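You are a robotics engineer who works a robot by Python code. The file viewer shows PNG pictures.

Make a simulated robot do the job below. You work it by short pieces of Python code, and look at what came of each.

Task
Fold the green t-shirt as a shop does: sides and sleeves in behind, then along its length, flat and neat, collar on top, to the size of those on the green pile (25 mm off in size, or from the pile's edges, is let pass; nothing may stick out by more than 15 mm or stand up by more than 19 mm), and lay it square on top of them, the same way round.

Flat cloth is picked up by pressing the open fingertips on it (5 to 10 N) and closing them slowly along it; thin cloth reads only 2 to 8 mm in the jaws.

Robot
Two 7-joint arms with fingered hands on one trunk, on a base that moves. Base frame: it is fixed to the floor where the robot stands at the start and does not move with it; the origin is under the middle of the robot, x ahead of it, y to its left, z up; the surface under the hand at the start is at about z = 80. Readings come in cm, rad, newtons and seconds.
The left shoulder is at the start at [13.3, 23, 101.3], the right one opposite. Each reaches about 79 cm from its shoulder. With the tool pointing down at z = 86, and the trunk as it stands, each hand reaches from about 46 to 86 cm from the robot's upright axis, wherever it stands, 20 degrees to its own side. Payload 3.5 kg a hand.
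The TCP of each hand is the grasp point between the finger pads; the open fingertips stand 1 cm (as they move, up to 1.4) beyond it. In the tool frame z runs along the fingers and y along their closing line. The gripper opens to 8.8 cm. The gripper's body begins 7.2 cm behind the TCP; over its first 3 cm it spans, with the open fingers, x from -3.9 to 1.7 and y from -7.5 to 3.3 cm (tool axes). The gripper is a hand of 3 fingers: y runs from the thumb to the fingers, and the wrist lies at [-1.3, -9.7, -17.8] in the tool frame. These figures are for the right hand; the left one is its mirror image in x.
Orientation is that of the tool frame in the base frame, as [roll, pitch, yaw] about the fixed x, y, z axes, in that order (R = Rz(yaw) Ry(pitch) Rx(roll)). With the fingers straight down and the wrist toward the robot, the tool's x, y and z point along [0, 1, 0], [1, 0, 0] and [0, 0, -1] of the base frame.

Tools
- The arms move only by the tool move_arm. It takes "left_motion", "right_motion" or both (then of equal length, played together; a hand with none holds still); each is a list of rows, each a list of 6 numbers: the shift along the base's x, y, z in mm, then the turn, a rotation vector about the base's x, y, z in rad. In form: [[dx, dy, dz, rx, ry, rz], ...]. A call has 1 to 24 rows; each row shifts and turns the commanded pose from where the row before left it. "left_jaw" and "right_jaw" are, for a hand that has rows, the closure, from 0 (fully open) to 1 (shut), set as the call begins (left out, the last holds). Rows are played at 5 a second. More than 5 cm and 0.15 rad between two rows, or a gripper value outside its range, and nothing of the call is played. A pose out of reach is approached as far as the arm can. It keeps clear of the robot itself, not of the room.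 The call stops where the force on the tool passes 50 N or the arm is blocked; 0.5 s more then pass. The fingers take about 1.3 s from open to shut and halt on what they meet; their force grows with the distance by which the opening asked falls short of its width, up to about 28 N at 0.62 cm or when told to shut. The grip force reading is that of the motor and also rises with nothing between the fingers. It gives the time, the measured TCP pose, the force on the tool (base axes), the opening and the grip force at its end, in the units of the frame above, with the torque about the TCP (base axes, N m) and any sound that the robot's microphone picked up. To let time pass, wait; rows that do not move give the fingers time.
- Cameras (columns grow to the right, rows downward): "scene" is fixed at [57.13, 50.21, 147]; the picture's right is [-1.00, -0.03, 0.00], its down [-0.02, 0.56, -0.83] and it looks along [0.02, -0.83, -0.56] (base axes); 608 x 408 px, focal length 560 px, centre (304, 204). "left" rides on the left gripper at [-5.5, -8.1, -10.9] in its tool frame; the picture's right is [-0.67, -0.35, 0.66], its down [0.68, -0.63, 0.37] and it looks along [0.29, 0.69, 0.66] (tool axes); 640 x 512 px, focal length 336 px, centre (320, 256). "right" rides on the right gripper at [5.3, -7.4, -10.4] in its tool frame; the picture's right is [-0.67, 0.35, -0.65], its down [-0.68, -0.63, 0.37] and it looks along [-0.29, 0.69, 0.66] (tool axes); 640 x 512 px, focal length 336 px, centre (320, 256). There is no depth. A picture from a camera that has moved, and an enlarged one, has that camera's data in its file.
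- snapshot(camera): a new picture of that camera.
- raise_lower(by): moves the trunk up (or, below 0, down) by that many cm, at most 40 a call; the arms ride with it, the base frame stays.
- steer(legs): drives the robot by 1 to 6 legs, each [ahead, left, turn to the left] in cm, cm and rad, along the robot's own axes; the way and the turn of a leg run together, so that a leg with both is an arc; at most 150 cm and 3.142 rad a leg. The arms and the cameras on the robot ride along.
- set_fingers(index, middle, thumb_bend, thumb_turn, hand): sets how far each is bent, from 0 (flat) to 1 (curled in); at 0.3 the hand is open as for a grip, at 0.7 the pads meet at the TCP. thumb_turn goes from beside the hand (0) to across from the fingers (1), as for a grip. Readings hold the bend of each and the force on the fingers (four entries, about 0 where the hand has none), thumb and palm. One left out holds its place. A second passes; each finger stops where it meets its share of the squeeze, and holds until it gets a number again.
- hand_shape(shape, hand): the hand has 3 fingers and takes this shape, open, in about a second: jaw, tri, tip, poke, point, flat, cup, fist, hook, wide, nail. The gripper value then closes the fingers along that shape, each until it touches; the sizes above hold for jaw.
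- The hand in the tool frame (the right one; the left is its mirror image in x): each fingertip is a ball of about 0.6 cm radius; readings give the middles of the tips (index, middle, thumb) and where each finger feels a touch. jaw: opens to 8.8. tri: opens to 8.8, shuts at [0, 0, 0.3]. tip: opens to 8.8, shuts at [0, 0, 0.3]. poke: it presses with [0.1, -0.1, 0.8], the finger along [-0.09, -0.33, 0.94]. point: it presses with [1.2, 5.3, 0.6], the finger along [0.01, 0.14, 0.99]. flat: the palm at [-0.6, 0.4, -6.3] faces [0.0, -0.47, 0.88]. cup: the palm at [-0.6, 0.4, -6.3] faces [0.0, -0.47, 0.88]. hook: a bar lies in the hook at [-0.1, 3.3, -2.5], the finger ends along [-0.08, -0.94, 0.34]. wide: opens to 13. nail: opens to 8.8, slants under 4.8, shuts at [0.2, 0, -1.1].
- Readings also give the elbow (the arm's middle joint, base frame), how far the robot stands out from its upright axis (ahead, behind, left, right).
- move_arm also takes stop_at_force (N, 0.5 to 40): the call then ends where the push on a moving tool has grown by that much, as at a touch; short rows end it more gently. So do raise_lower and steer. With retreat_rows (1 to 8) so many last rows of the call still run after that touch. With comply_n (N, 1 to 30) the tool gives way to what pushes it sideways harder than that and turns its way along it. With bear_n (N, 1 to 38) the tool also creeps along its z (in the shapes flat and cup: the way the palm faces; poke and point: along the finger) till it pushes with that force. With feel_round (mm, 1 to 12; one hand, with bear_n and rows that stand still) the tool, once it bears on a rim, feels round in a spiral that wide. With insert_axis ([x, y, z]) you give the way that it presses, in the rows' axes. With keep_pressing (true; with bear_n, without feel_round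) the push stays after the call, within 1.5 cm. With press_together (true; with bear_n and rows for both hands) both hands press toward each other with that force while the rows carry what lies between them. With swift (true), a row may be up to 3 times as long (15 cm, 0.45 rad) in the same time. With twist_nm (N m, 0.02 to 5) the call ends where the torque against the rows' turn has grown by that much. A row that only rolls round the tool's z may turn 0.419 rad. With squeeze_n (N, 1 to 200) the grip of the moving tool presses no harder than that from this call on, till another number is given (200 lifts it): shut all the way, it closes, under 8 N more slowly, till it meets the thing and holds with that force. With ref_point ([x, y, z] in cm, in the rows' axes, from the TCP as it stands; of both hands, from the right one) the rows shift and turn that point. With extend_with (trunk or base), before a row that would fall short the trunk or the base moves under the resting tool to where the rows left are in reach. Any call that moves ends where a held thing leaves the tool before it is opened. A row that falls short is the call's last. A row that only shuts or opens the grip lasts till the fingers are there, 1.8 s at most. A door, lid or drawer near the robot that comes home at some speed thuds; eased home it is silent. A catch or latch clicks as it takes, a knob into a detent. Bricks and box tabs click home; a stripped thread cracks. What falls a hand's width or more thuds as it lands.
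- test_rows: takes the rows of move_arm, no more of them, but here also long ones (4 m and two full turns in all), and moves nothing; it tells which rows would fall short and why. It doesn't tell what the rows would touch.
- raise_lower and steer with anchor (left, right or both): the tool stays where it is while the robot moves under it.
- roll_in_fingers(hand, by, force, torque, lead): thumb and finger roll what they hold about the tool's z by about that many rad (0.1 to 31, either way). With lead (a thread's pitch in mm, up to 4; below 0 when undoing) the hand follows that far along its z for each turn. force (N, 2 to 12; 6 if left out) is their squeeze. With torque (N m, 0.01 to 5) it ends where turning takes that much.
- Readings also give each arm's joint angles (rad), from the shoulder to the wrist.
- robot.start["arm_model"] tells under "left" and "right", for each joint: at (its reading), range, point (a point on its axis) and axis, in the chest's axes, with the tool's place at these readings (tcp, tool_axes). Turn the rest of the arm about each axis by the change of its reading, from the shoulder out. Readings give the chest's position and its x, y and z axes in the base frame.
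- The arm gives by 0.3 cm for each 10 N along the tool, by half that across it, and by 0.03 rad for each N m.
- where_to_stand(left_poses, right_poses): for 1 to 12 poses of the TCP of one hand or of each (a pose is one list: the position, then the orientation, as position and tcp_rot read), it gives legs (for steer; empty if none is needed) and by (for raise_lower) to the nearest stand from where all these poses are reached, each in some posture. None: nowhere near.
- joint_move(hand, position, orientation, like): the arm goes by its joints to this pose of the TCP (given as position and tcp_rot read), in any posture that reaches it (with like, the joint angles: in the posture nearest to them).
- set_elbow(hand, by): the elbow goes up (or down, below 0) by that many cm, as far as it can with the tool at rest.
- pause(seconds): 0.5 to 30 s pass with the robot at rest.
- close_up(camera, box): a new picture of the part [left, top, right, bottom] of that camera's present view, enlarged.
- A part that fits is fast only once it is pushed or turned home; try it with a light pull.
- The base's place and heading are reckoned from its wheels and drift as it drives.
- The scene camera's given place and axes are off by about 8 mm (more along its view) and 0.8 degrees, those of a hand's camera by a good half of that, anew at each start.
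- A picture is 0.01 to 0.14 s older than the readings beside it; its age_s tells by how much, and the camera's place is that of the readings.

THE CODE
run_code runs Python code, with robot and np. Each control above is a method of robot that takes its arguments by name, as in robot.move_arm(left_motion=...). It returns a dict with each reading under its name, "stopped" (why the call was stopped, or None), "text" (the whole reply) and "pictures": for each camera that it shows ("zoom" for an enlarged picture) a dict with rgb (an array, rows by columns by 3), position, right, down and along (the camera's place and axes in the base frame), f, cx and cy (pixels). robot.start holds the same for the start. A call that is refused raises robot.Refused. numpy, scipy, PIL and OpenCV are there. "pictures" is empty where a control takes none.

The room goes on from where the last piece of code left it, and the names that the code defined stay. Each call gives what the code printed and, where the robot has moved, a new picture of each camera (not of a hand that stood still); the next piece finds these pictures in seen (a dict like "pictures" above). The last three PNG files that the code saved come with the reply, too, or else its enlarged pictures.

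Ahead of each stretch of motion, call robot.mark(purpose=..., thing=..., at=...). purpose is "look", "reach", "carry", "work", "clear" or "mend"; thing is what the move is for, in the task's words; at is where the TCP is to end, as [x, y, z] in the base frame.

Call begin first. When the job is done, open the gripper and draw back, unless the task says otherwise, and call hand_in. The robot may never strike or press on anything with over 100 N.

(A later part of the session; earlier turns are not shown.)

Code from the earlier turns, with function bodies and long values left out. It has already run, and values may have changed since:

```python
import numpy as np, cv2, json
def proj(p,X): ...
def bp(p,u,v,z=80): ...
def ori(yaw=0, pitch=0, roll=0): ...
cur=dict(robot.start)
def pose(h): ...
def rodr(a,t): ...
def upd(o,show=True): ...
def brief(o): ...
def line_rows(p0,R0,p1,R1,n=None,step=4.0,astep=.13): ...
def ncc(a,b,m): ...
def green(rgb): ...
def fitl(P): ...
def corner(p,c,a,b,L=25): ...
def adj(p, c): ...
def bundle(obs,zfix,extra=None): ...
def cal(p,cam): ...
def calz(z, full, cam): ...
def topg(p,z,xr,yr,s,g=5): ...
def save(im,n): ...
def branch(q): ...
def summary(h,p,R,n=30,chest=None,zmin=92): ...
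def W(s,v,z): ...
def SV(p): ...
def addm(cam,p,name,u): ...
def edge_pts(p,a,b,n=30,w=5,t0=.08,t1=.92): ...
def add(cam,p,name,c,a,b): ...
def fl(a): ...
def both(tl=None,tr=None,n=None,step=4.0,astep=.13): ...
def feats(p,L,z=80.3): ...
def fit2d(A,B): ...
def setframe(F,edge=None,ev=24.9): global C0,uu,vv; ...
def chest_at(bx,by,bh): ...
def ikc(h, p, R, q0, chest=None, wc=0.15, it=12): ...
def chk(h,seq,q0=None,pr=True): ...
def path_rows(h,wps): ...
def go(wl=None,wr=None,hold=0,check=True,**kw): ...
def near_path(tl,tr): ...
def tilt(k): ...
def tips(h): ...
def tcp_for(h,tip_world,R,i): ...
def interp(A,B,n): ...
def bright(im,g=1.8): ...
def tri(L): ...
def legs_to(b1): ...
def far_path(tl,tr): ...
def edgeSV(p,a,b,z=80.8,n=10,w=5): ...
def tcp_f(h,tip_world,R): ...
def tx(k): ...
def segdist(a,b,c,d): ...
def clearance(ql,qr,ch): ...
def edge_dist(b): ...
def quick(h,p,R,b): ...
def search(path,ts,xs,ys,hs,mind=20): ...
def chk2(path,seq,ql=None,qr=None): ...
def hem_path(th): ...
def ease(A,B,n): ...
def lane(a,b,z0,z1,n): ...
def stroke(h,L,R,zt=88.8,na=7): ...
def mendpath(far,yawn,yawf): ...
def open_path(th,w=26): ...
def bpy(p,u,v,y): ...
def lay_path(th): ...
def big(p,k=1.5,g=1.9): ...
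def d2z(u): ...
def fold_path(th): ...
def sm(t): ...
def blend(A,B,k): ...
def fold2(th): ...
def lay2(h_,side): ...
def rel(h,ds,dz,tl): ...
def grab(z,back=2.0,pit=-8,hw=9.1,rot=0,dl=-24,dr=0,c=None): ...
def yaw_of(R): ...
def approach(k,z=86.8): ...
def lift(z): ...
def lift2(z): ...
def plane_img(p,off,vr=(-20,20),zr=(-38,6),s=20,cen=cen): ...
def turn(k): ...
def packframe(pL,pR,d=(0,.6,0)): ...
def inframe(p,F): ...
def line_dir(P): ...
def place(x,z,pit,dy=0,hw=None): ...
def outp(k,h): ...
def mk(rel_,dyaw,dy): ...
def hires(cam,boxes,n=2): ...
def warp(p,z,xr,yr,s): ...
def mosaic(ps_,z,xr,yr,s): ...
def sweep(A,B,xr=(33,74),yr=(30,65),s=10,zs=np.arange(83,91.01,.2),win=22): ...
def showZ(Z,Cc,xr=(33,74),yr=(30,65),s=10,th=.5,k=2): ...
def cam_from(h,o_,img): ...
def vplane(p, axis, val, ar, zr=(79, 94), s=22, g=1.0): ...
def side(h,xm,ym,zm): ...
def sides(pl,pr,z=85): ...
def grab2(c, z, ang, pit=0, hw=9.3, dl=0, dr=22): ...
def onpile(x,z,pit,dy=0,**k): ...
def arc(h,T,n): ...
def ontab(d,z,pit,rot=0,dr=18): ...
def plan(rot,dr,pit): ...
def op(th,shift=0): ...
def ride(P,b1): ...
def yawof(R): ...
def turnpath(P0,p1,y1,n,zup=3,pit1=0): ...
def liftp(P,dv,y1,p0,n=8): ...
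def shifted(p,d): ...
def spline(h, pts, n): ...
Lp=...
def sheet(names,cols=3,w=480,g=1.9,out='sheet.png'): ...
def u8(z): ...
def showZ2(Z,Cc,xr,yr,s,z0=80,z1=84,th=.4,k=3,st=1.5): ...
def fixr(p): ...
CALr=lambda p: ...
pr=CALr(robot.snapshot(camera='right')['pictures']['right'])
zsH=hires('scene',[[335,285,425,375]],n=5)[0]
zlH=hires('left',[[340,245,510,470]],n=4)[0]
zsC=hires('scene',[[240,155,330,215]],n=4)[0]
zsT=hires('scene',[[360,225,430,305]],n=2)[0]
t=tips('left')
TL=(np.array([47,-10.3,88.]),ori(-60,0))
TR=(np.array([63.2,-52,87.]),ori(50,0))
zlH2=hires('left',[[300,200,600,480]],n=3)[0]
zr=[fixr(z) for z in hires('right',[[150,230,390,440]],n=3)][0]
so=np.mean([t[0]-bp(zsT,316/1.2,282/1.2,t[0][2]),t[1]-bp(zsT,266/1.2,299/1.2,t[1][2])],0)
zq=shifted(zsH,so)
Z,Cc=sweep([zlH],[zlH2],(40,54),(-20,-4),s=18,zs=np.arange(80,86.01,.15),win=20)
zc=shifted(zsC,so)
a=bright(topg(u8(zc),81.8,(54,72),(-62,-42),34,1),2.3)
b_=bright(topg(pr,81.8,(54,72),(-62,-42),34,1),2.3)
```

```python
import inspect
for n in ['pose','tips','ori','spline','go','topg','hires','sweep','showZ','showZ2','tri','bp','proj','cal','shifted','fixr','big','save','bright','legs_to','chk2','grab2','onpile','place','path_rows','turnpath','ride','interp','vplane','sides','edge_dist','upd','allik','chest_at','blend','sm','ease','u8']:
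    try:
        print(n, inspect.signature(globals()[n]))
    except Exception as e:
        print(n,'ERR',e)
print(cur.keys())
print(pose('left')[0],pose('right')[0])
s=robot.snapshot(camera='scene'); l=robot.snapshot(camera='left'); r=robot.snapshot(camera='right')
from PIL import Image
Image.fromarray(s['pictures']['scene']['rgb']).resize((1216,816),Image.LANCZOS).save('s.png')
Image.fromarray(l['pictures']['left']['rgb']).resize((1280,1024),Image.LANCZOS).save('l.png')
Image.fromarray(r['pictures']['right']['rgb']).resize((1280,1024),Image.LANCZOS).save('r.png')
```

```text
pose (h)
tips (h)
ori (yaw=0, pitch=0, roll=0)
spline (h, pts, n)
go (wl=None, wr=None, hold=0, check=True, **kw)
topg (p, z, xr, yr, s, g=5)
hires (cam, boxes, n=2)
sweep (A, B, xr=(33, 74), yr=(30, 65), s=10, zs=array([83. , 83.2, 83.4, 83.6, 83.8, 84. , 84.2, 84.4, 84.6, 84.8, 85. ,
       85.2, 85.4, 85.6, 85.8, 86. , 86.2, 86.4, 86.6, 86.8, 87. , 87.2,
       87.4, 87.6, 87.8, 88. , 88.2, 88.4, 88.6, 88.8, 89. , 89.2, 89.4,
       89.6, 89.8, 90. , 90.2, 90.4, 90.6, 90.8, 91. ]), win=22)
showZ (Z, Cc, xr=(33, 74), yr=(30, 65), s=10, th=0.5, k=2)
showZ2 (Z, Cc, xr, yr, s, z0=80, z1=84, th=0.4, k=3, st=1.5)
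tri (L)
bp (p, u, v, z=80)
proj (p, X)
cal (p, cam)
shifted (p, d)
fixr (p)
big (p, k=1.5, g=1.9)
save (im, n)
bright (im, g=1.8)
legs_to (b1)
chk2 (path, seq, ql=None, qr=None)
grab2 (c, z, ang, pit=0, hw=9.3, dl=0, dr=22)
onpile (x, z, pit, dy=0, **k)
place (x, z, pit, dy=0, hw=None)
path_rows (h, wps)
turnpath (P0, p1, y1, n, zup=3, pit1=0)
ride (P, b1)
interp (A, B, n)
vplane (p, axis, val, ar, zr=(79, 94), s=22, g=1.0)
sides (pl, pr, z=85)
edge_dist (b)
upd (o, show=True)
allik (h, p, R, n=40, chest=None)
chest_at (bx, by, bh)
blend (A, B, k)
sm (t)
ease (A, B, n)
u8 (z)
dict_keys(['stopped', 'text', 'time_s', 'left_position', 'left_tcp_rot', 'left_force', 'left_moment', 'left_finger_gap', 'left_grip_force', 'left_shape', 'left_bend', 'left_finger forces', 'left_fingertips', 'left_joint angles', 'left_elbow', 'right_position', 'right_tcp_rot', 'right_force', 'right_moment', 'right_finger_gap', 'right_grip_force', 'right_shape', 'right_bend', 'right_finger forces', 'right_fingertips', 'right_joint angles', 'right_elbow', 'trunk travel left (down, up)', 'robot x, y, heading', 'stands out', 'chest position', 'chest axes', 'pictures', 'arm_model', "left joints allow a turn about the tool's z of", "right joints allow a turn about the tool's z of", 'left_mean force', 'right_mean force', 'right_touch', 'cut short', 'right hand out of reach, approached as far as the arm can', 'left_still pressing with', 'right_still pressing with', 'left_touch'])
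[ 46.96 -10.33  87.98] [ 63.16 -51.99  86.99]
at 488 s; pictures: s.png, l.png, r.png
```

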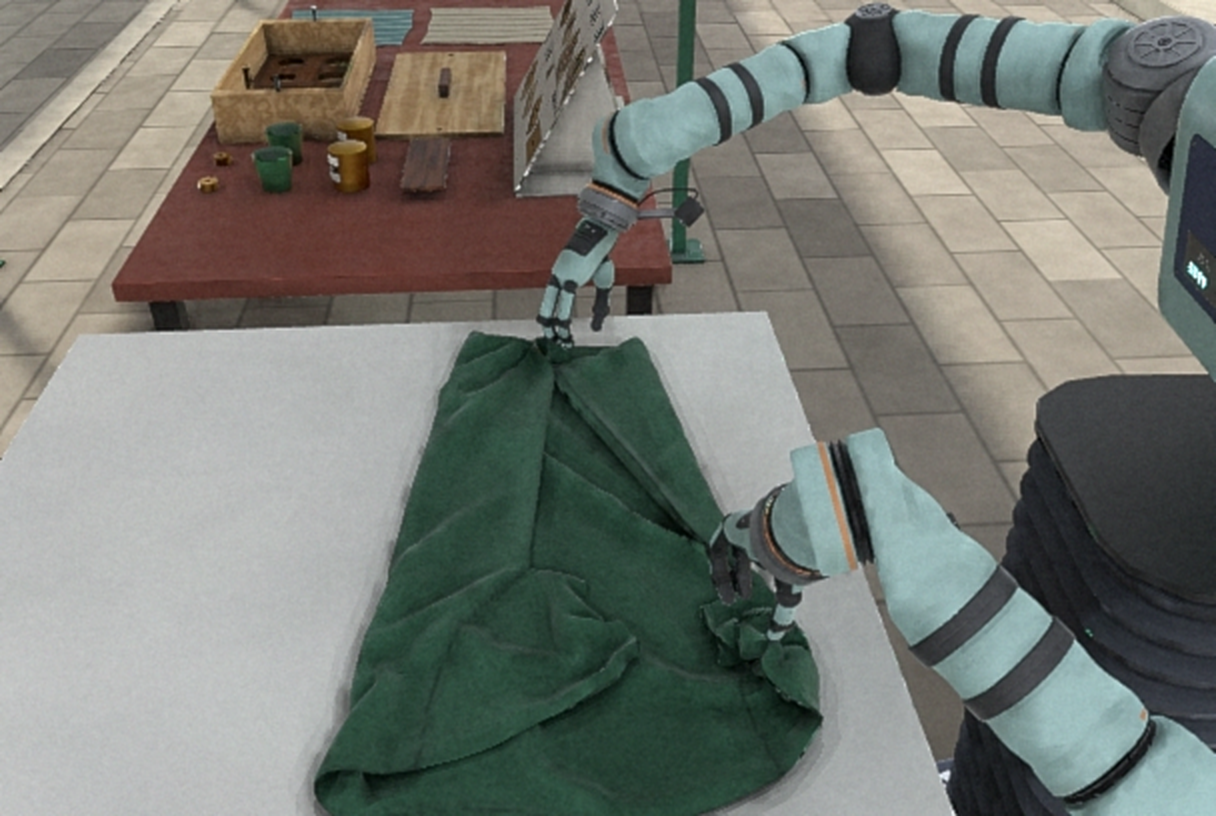

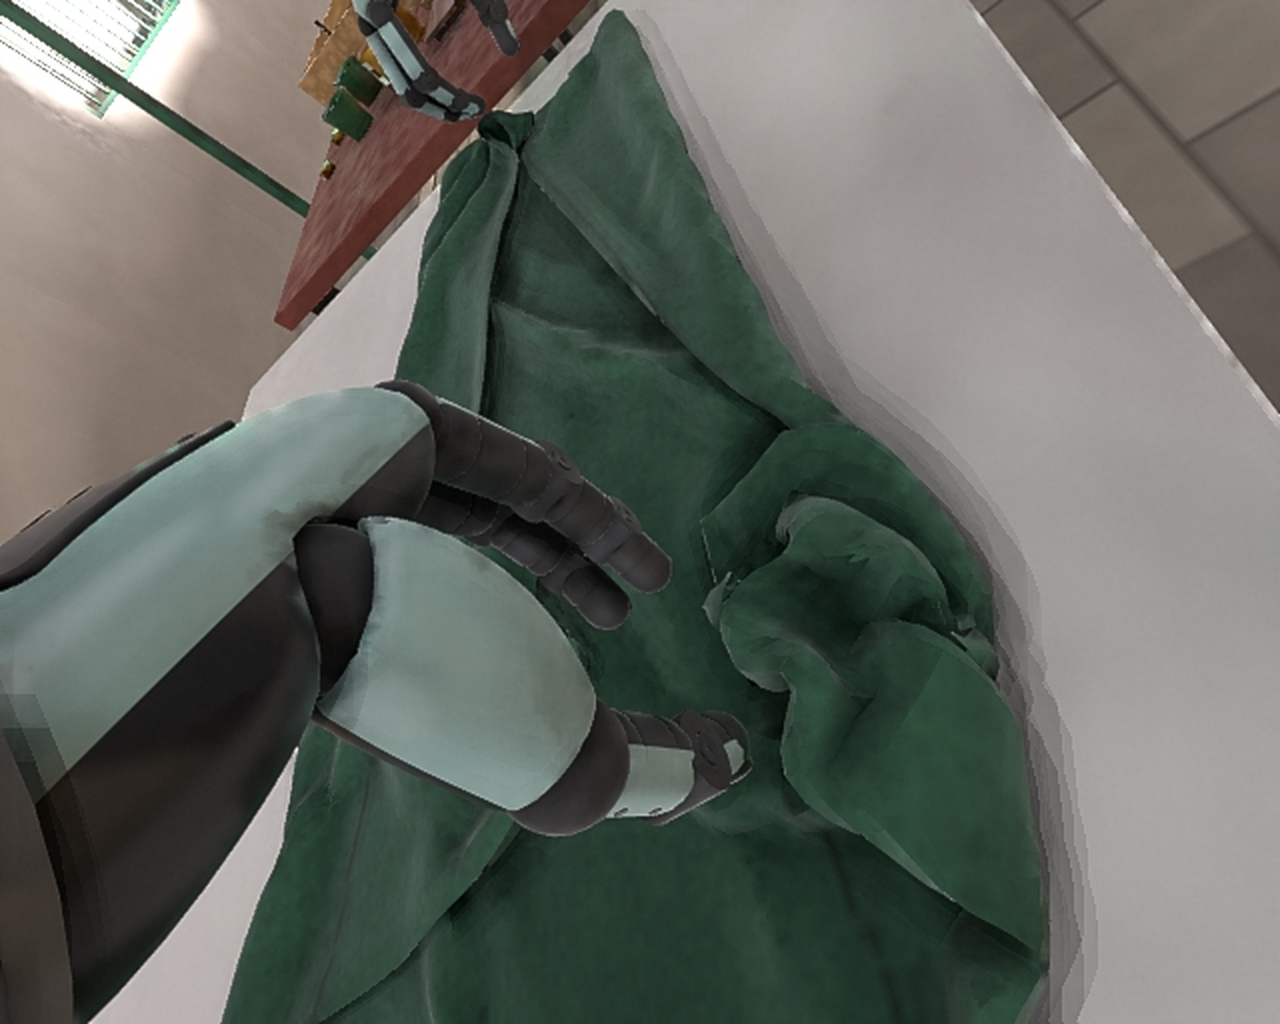

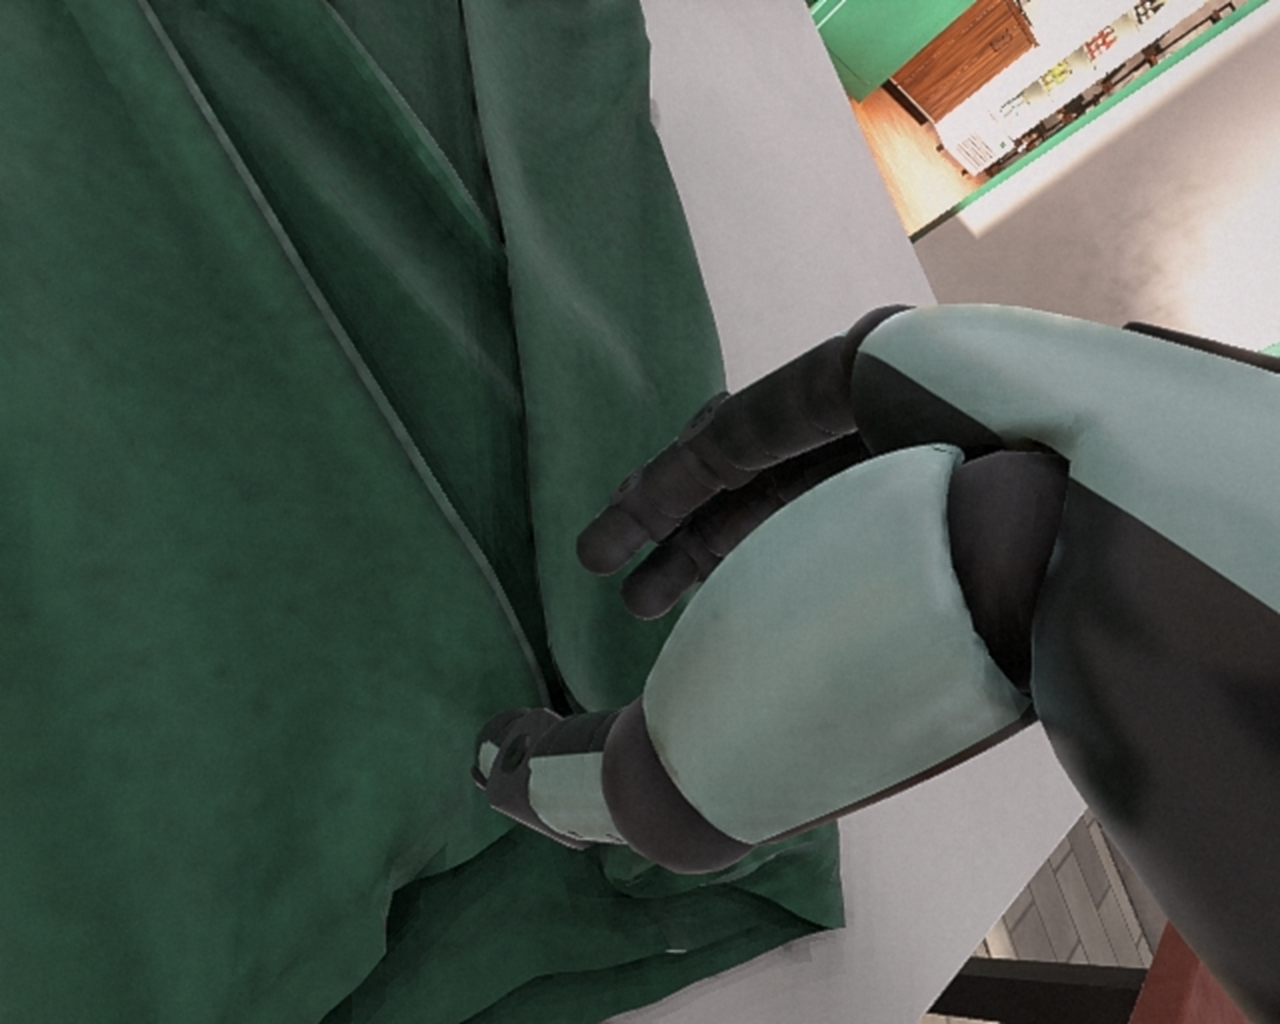

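```python
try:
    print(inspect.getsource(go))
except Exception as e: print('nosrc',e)
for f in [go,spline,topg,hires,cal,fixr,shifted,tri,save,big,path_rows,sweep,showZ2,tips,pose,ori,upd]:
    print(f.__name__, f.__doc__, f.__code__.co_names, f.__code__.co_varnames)
print(so)
print(tips('left'),tips('right'))
```

```text
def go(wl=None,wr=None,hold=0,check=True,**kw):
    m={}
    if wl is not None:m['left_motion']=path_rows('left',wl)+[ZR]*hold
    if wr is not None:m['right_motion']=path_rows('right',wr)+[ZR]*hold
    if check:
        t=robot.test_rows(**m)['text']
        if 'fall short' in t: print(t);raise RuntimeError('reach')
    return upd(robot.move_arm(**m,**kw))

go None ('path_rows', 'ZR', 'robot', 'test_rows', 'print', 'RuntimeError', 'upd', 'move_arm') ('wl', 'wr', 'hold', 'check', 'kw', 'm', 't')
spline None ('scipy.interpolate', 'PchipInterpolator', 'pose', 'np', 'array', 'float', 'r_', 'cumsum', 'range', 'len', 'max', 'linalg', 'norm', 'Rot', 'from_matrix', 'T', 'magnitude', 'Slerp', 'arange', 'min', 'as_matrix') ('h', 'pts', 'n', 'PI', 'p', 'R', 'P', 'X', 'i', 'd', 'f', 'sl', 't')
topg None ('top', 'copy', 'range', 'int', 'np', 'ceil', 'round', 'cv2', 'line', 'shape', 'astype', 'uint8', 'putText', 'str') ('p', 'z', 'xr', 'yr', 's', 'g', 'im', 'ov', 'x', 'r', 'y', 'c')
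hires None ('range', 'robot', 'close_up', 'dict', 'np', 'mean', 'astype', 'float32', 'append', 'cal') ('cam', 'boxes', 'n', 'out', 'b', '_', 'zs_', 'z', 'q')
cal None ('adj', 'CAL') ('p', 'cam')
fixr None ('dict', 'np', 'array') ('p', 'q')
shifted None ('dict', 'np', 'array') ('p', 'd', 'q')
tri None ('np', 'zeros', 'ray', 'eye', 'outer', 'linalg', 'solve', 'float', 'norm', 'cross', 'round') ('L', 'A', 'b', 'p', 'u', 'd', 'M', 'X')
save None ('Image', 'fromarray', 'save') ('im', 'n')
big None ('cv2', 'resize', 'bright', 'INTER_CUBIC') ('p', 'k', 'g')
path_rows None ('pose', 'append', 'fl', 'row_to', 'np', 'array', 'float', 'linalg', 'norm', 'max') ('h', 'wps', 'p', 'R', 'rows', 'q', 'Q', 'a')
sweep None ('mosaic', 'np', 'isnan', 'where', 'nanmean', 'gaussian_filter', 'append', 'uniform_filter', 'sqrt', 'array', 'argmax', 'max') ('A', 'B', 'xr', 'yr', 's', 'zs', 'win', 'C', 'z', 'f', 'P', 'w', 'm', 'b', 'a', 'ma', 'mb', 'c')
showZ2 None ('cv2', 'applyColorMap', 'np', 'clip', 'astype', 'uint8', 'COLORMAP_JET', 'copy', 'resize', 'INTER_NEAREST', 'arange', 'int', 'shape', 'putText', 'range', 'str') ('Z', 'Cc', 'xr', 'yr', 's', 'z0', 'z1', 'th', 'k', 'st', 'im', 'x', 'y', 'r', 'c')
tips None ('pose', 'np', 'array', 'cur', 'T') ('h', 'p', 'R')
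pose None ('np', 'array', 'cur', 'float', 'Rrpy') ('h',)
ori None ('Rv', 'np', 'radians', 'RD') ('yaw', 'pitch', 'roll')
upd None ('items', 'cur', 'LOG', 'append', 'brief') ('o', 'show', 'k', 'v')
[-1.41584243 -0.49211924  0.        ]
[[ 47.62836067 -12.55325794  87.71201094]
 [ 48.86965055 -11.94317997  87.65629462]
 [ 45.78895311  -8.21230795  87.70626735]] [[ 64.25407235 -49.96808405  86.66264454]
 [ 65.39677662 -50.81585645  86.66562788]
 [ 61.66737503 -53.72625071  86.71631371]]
at 488 s; pictures: none, as the robot has not moved
```

```python
Sp=shifted(cal(s['pictures']['scene'],'scene'),so)
uv,_=proj(Sp,np.array([[65,-54,82.]]));print(uv)
z=hires('scene',[[225,150,335,224]],4)[0]
save(bright(u8(z) if False else z['rgb'].astype(np.uint8),1.6),'a.png');print(z['rgb'].shape)
zl=hires('left',[[190,0,350,128]],3)[0]
save(cv2.resize(bright(zl['rgb'].astype(np.uint8),1.5),None,fx=1.5,fy=1.5,interpolation=cv2.INTER_CUBIC),'b.png')
zr=hires('right',[[140,290,440,512]],3)[0]
save(cv2.resize(bright(zr['rgb'].astype(np.uint8),1.6),None,fx=1.5,fy=1.5,interpolation=cv2.INTER_CUBIC),'c.png')
save(cv2.resize(bright(z['rgb'].astype(np.uint8),1.6),None,fx=2,fy=2,interpolation=cv2.INTER_CUBIC),'a.png')
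```

```text
[[278.90925193 180.97053868]]
(408, 608, 3)
at 488 s; pictures: b.png, c.png, a.png
```

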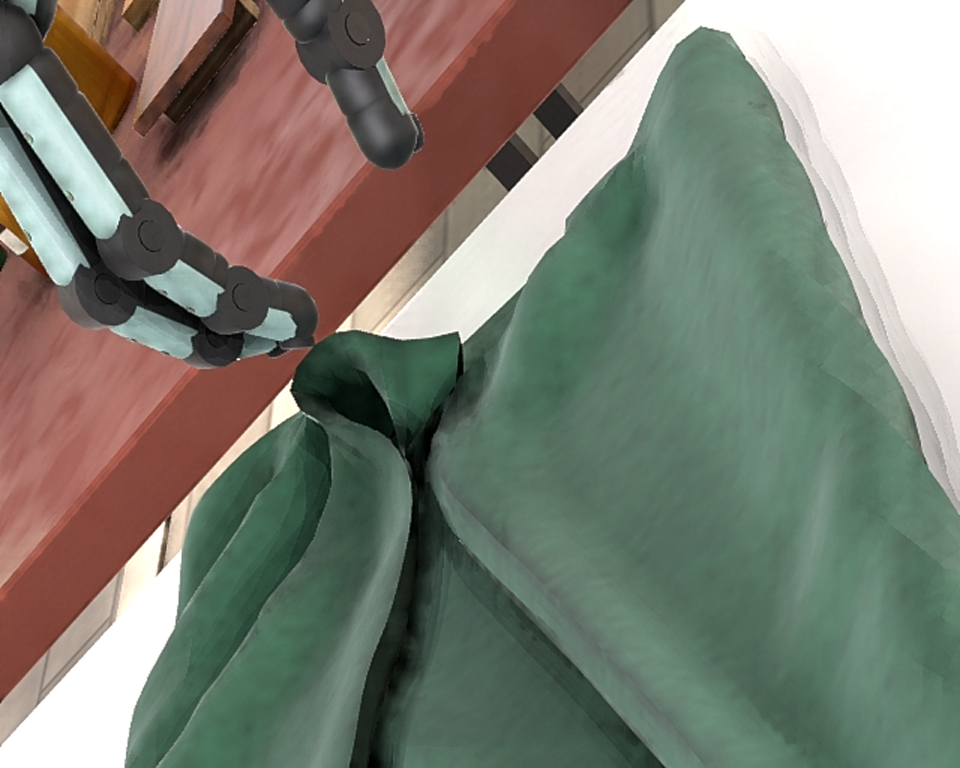

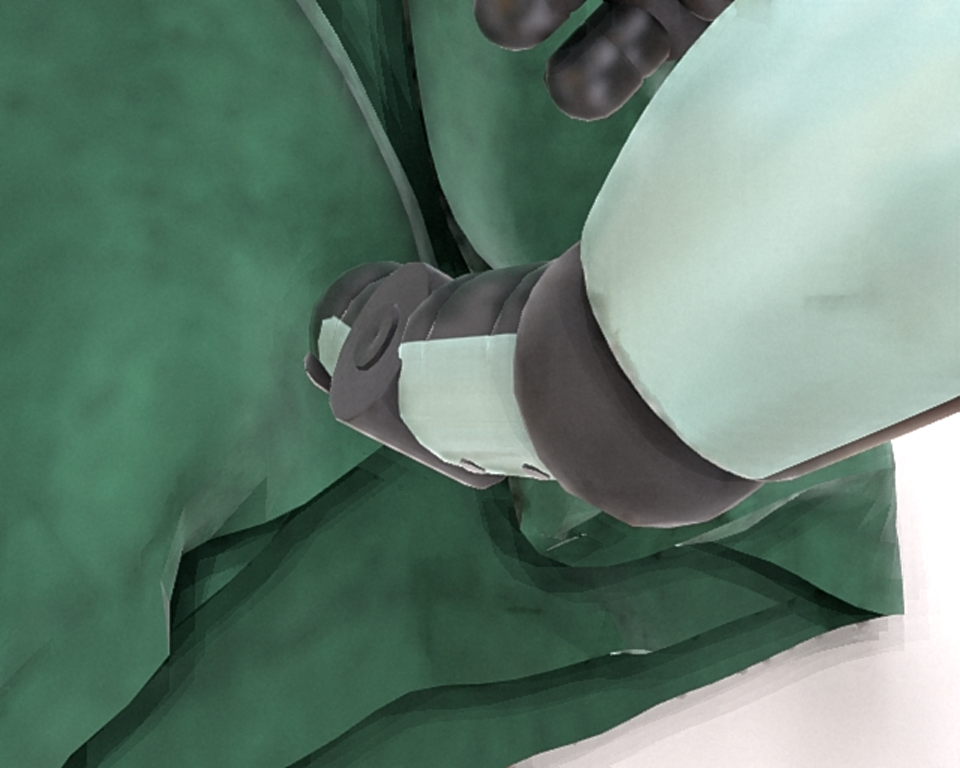

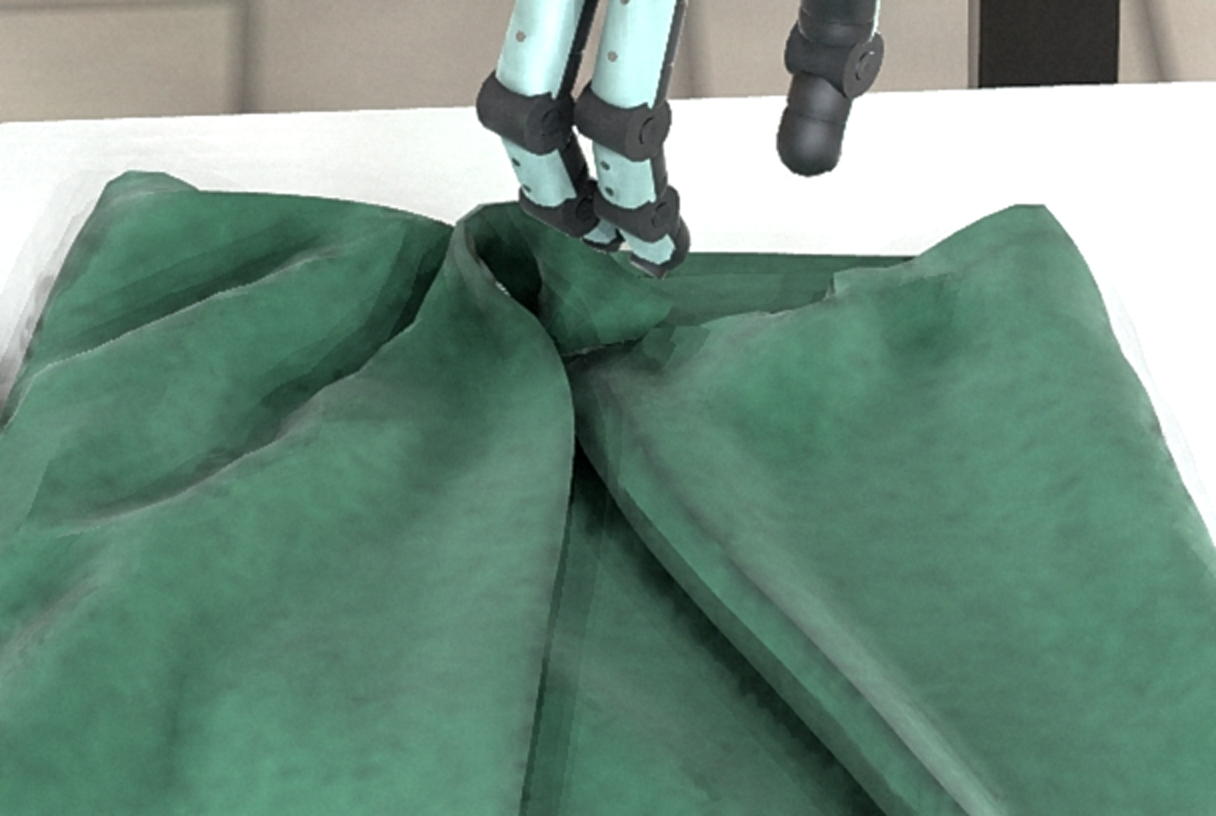

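```python
zs_=shifted(z,so); zr_=fixr(zr)
for a,b,c in [((835,272),(568,218),(170,655)),((828,298),(527,285),(185,553))]:
    a=np.array(a)/2;b=np.array(b)/1.5;c=np.array(c)/1.5
    print('sr',tri([(zs_,a),(zr_,c)]),'lr',tri([(zl,b),(zr_,c)]),'sl',tri([(zs_,a),(zl,b)]))
# far tip
print(tri([(zs_,np.array((668,318))/2),(zl,np.array((463,370))/1.5)]),tri([(zs_,np.array((672,295))/2),(zl,np.array((459,333))/1.5)]))
for zz in (81.2,81.8):
    print(zz,[bp(zr_,*(np.array(c)/1.5),zz).round(1) for c in [(385,447),(300,508),(185,553),(170,655),(60,768),(430,260),(400,180),(300,0)]])
    print(zz,[bp(zs_,*(np.array(c)/2),zz).round(1) for c in [(680,325),(740,315),(780,311),(828,298),(835,272),(915,257),(1030,206),(570,370),(580,440),(640,540)]])
print(zs_['position'],zr_['position'],zl['position'])
im=np.hstack([topg(dict(zr_,rgb=bright(zr_['rgb'].astype(np.uint8),1.5)),81.6,(56,72),(-62,-46),36,2),topg(dict(zs_,rgb=bright(zs_['rgb'].astype(np.uint8),1.5)),81.6,(56,72),(-62,-46),36,2)])
save(im,'a.png')
```

```text
sr (array([ 60.68061472, -56.60838067,  82.30372316]), [0.38, 0.38]) lr (array([ 61.38599439, -56.79557217,  81.72321809]), [0.07, 0.07]) sl (array([ 60.45626404, -55.18775921,  82.60582748]), [0.36, 0.36])
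sr (array([ 60.82704764, -55.58799004,  82.34207892]), [0.43, 0.43]) lr (array([ 62.20102857, -55.60400243,  81.57484031]), [0.58, 0.58]) sl (array([ 60.59407961, -52.1411142 ,  83.53366784]), [0.67, 0.67])
(array([ 63.6834411 , -52.77303207,  82.78946119]), [0.5, 0.5]) (array([ 63.58626946, -53.5138136 ,  83.03503174]), [0.35, 0.35])
81.2 [array([ 64.9, -55.1,  81.2]), array([ 63.4, -55.6,  81.2]), array([ 61.8, -55.8,  81.2]), array([ 61.5, -56.9,  81.2]), array([ 60.2, -57.7,  81.2]), array([ 66.1, -52.4,  81.2]), array([ 65.7, -51. ,  81.2]), array([ 64.1, -47.9,  81.2])]
81.2 [array([ 63.5, -55.9,  81.2]), array([ 62.3, -56.4,  81.2]), array([ 61.5, -56.5,  81.2]), array([ 60.5, -57.1,  81.2]), array([ 60.4, -58.1,  81.2]), array([ 58.8, -58.7,  81.2]), array([ 56.5, -60.8,  81.2]), array([ 65.6, -54.2,  81.2]), array([ 65.2, -51.6,  81.2]), array([ 63.7, -48.1,  81.2])]
81.8 [array([ 64.5, -55.1,  81.8]), array([ 63.1, -55.6,  81.8]), array([ 61.5, -55.8,  81.8]), array([ 61.3, -56.8,  81.8]), array([ 60. , -57.5,  81.8]), array([ 65.7, -52.5,  81.8]), array([ 65.3, -51.2,  81.8]), array([ 63.8, -48.2,  81.8])]
81.8 [array([ 63.4, -55. ,  81.8]), array([ 62.2, -55.4,  81.8]), array([ 61.4, -55.6,  81.8]), array([ 60.5, -56.1,  81.8]), array([ 60.4, -57.1,  81.8]), array([ 58.8, -57.7,  81.8]), array([ 56.4, -59.8,  81.8]), array([ 65.5, -53.2,  81.8]), array([ 65.1, -50.7,  81.8]), array([ 63.7, -47.2,  81.8])]
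[ 55.65761621  50.03132586 147.23285455] [ 55.24288707 -54.21391224  96.70729125] [37.72337289 -6.09300491 99.0187484 ]
at 488 s; pictures: a.png
```

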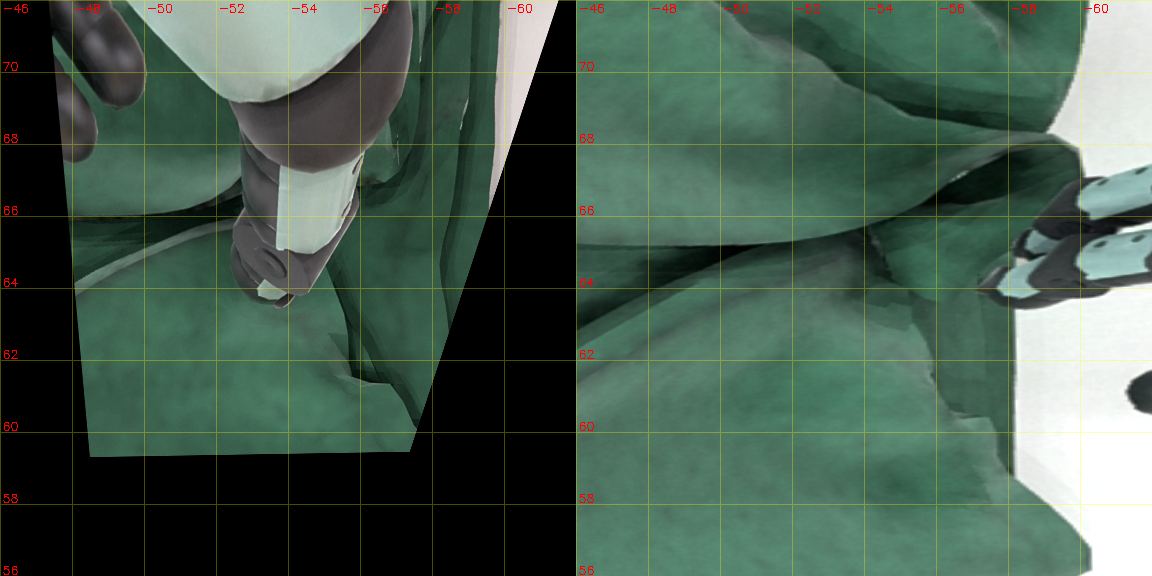

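```python
zl=hires('left',[[310,200,560,400]],3)[0]
z=hires('scene',[[330,280,430,380]],4)[0];zs_=shifted(z,so)
save(cv2.resize(bright(zl['rgb'].astype(np.uint8),1.7),None,fx=1.8,fy=1.8,interpolation=cv2.INTER_CUBIC),'a.png')
save(cv2.resize(bright(z['rgb'].astype(np.uint8),1.8),None,fx=2,fy=2,interpolation=cv2.INTER_CUBIC),'b.png')
print(zl['rgb'].shape,z['rgb'].shape)
xr,yr=(40,54),(-20,-3)
im=np.hstack([topg(dict(zl,rgb=bright(zl['rgb'].astype(np.uint8),1.7)),83.2,xr,yr,36,2),topg(dict(zs_,rgb=bright(zs_['rgb'].astype(np.uint8),1.7)),83.2,xr,yr,36,2)])
save(im,'c.png')
```

```text
(512, 640, 3) (408, 608, 3)
at 488 s; pictures: a.png, b.png, c.png
```

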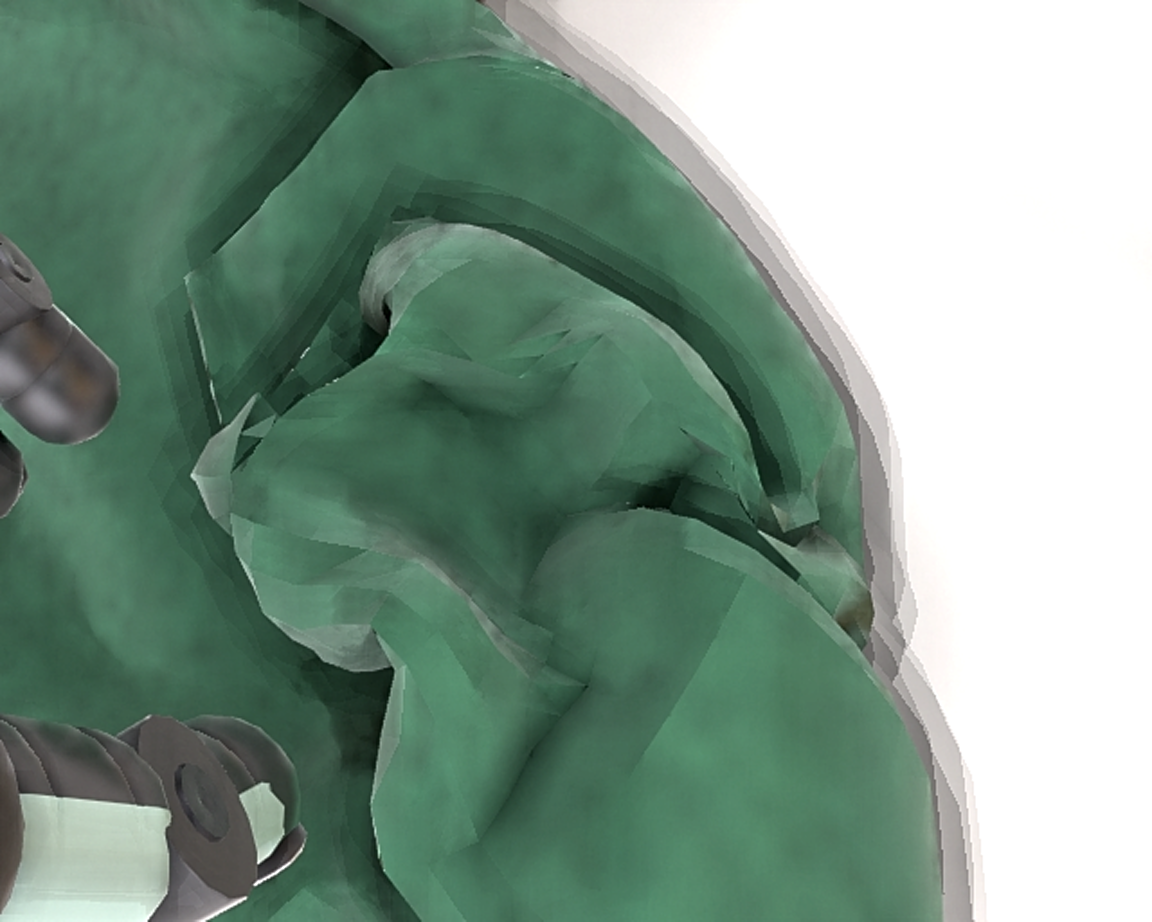

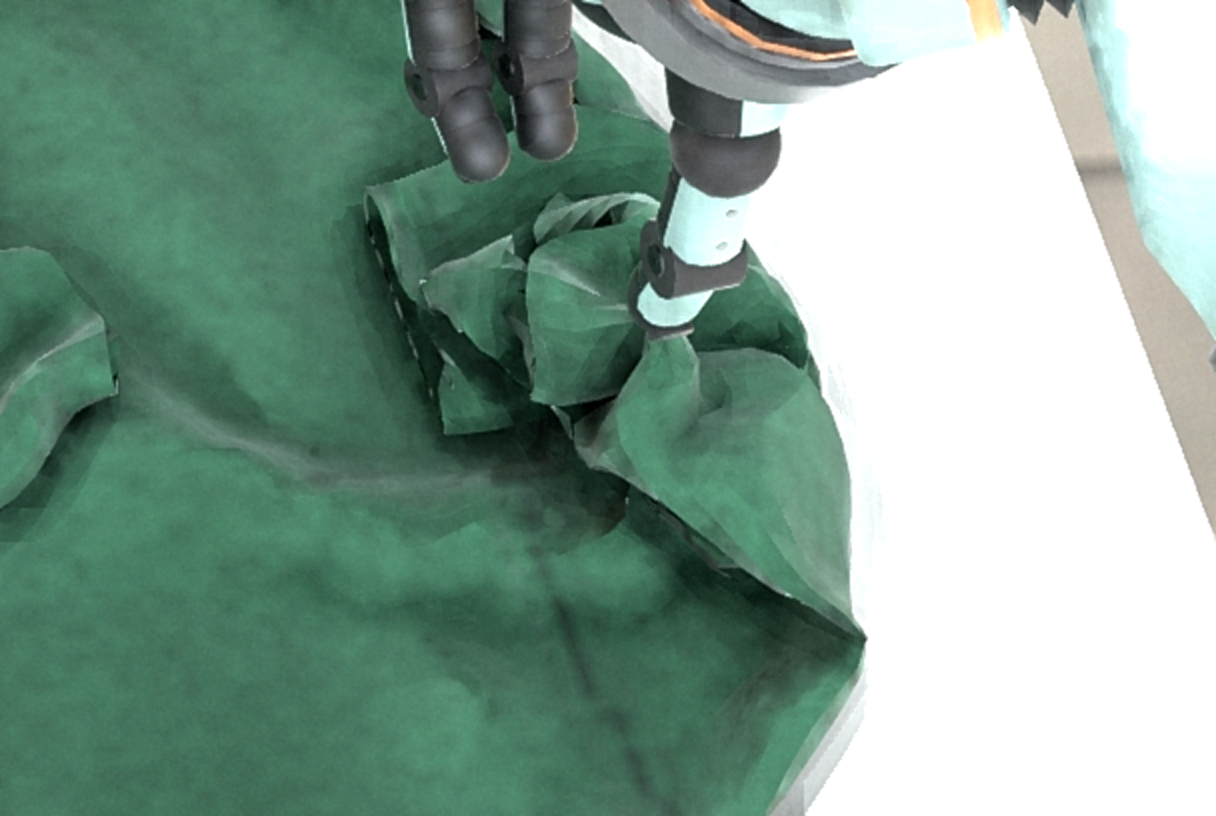

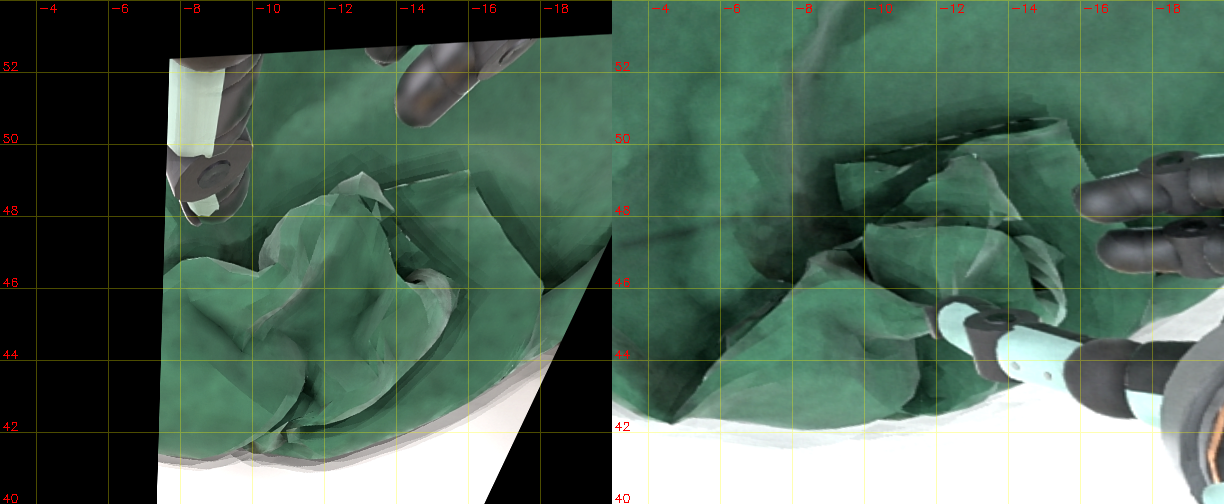

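```python
b=cur['robot x, y, heading'];print(b,cur['chest position'])
def PP(l,yl,pl,r,yr_,pr,rl=0,rr=0): return dict(left=(np.array(l,float),ori(yl,pl,rl)),right=(np.array(r,float),ori(yr_,pr,rr)))
seq=[PP((47,-10.5,85),-62,0,(63,-54,85),75,5),PP((47.1,-10.8,83.2),-65,0,(62.9,-54.7,82),92,10),
PP((45,-10,88),-65,0,(60,-55,86),90,5),PP((42,-9,90),-75,0,(53,-57,88),88,0),PP((39,-8,89),-85,0,(45,-58.5,84),85,0),
PP((43,-7.5,96),-80,0,(48,-58.5,90),85,0),PP((52,-7,100),-70,0,(53,-58.5,92),85,0),PP((62,-7,96),-65,0,(59,-58.5,89),85,0),PP((69,-7,85),-60,0,(61.5,-58.5,83),85,0)]
_=chk2(None,[(P,b) for P in seq])
```

```text
[-0.36, -30.3, 0.049] [1.99, -30.01, 113.2]
 [ -0.36 -30.3    0.05] L err 0.0 m 0.64 [ 0.6  0.8 -0.3  1.9  1.7 -1.6  0.1] ez 94 | R err 0.0 m 0.58 [ 1.1  0.9 -0.8  0.9  2.3 -1.4 -0.8] ez 104 | clear 46
 [ -0.36 -30.3    0.05] L err 0.0 m 0.69 [ 0.6  0.8 -0.4  1.8  1.7 -1.5 -0. ] ez 94 | R err 0.5 m 0.12 [ 1.3  0.6 -1.   0.2  2.7 -1.8 -1.3] ez 105 | clear 46
 [ -0.36 -30.3    0.05] L err 0.0 m 0.55 [ 0.7  0.9 -0.4  2.   1.8 -1.5  0.1] ez 97 | R err 0.0 m 0.50 [ 1.1  0.8 -0.6  0.9  2.4 -1.8 -0.9] ez 103 | clear 47
 [ -0.36 -30.3    0.05] L err 0.0 m 0.49 [ 0.7  1.  -0.4  2.   2.  -1.5 -0.1] ez 100 | R err 0.0 m 0.56 [ 0.8  1.1 -0.5  1.4  2.3 -1.7 -0.6] ez 103 | clear 49
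 [ -0.36 -30.3    0.05] L err 0.0 m 0.45 [ 0.6  1.1 -0.4  2.1  2.1 -1.6 -0.3] ez 101 | R err 0.0 m 0.67 [ 0.5  1.2 -0.4  1.8  2.2 -1.5 -0.6] ez 101 | clear 51
 [ -0.36 -30.3    0.05] L err 0.0 m 0.55 [ 0.8  1.2 -0.4  2.   2.2 -1.6 -0.1] ez 105 | R err 0.0 m 0.55 [ 0.7  1.2 -0.4  1.7  2.3 -1.6 -0.5] ez 104 | clear 52
 [ -0.36 -30.3    0.05] L err 0.0 m 0.65 [ 1.1  1.  -0.5  1.6  2.2 -1.7 -0. ] ez 107 | R err 0.0 m 0.52 [ 0.8  1.1 -0.4  1.5  2.3 -1.8 -0.5] ez 104 | clear 52
 [ -0.36 -30.3    0.05] L err 0.0 m 0.83 [ 1.2  0.8 -0.5  1.1  2.  -1.7 -0.3] ez 106 | R err 0.0 m 0.63 [ 1.   0.9 -0.4  1.1  2.2 -1.9 -0.6] ez 103 | clear 52
 [ -0.36 -30.3    0.05] L err 0.9 m 0.16 [ 1.5  0.5 -1.   0.2  2.3 -1.3 -0.9] ez 108 | R err 0.0 m 0.71 [ 1.1  0.7 -0.3  0.7  2.1 -1.9 -0.9] ez 101 | clear 52
at 488 s; pictures: none, as the robot has not moved
```

```python
for bb in ([3.6,-30.3,0.049],):
    print(edge_dist(bb));_=chk2(None,[(P,bb) for P in seq])
wr=spline('right',[((62.9,-54.5,85),ori(80,7)),((62.9,-54.7,82),ori(88,10))],12)
print(robot.test_rows(right_motion=path_rows('right',wr))['text'])
```

```text
34.5184
 [  3.6  -30.3    0.05] L err 0.0 m 0.48 [ 0.5  0.8 -0.3  2.   1.7 -1.6  0.1] ez 93 | R err 0.0 m 0.56 [ 1.   1.  -0.8  1.2  2.3 -1.3 -0.8] ez 104 | clear 46
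 [  3.6  -30.3    0.05] L err 0.0 m 0.53 [ 0.5  0.8 -0.4  2.   1.7 -1.5  0. ] ez 94 | R err 0.0 m 0.53 [ 1.   0.7 -0.5  0.8  2.3 -1.8 -1. ] ez 100 | clear 47
 [  3.6  -30.3    0.05] L err 0.0 m 0.39 [ 0.6  1.  -0.4  2.1  1.8 -1.5  0.1] ez 98 | R err 0.0 m 0.59 [ 0.9  0.9 -0.4  1.2  2.3 -1.8 -0.7] ez 100 | clear 47
 [  3.6  -30.3    0.05] L err 0.0 m 0.34 [ 0.6  1.1 -0.4  2.2  2.  -1.5 -0. ] ez 100 | R err 0.0 m 0.60 [ 0.7  1.1 -0.4  1.6  2.3 -1.7 -0.5] ez 101 | clear 49
 [  3.6  -30.3    0.05] L err 0.0 m 0.31 [ 0.5  1.2 -0.3  2.2  2.1 -1.5 -0.2] ez 101 | R err 0.0 m 0.61 [ 0.3  1.2 -0.2  1.9  2.2 -1.5 -0.6] ez 100 | clear 51
 [  3.6  -30.3    0.05] L err 0.0 m 0.40 [ 0.7  1.2 -0.4  2.1  2.2 -1.6 -0.1] ez 105 | R err 0.0 m 0.56 [ 0.5  1.2 -0.2  1.9  2.3 -1.6 -0.5] ez 103 | clear 52
 [  3.6  -30.3    0.05] L err 0.0 m 0.64 [ 1.   1.1 -0.5  1.8  2.2 -1.6  0. ] ez 107 | R err 0.0 m 0.52 [ 0.7  1.2 -0.3  1.7  2.3 -1.7 -0.5] ez 103 | clear 52
 [  3.6  -30.3    0.05] L err 0.0 m 0.81 [ 1.1  0.9 -0.5  1.3  2.1 -1.7 -0.2] ez 105 | R err 0.0 m 0.60 [ 0.9  1.  -0.4  1.3  2.3 -1.8 -0.6] ez 102 | clear 52
 [  3.6  -30.3    0.05] L err 0.0 m 0.74 [ 1.2  0.6 -0.5  0.8  1.8 -1.5 -0.5] ez 102 | R err 0.0 m 0.74 [ 0.9  0.8 -0.4  1.1  2.1 -1.8 -0.7] ez 99 | clear 52
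every row is in reach
right fingertips at the last pose, as now bent (base frame): [[62.5, -52.5, 82.1], [63.9, -52.4, 82.1], [62.8, -56.9, 81.3]]
at 488 s; pictures: scene
```

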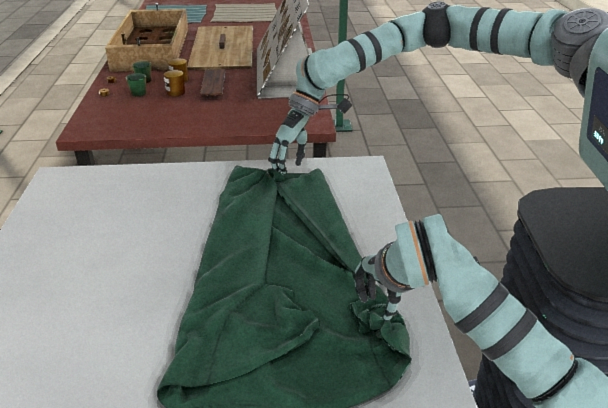

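```python
robot.mark(purpose='reach',thing='near hem corner and near cuff of the green t-shirt',at=[62.6,-54.7,82])
wr=spline('right',[((62.7,-54.0,86),ori(76,6)),((62.6,-54.7,84.2),ori(89,10))],7)
wl=spline('left',[((47.1,-10.7,85.8),ori(-65,0))],7)
go(wl,wr)
def shots(k=1.5,g=1.5):
    global Sp,Lp,Rp
    Sp=shifted(cal(robot.snapshot(camera='scene')['pictures']['scene'],'scene'),so)
    Lp=cal(robot.snapshot(camera='left')['pictures']['left'],'left');Rp=fixr(cal(robot.snapshot(camera='right')['pictures']['right'],'right'))
def zoom(cam,box,name,k=1.6,g=1.6,n=2):
    z=hires(cam,[box],n)[0]
    save(cv2.resize(bright(z['rgb'].astype(np.uint8),g),None,fx=k,fy=k,interpolation=cv2.INTER_CUBIC),name)
    return shifted(z,so) if cam=='scene' else fixr(z) if cam=='right' else z
zr=zoom('right',[130,220,430,460],'a.png');z=zoom('scene',[225,150,335,224],'b.png',2);zl=zoom('left',[240,170,540,410],'c.png')
print(tips('right'),tips('left'))
```

```text
t 490.4 stopped None base [-0.36, -30.3, 0.049]
  left [47.12, -10.61, 85.81] [-3.14, 0.0, 0.442] F [1.0, -2.6, -0.3] gap 3.4 grip 0.0 q [0.623, 0.698, -0.274, 1.871, 1.73, -1.745, 0.051]
  right [62.66, -54.72, 84.22] [2.963, 0.002, 3.127] F [1.6, 1.2, -1.3] gap 3.34 grip 0.1 q [1.211, 0.764, -0.824, 0.567, 2.585, -1.735, -1.114]
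[[ 62.22306663 -52.44054571  84.29400938]
 [ 63.64417303 -52.37270695  84.31283738]
 [ 62.60916245 -56.92510566  83.54744922]] [[ 47.60745965 -12.87912464  85.53640095]
 [ 48.89329526 -12.37009658  85.47625768]
 [ 46.12082285  -8.40507106  85.54385456]]
at 490 s; pictures: scene, right, left, a.png, b.png, c.png
```

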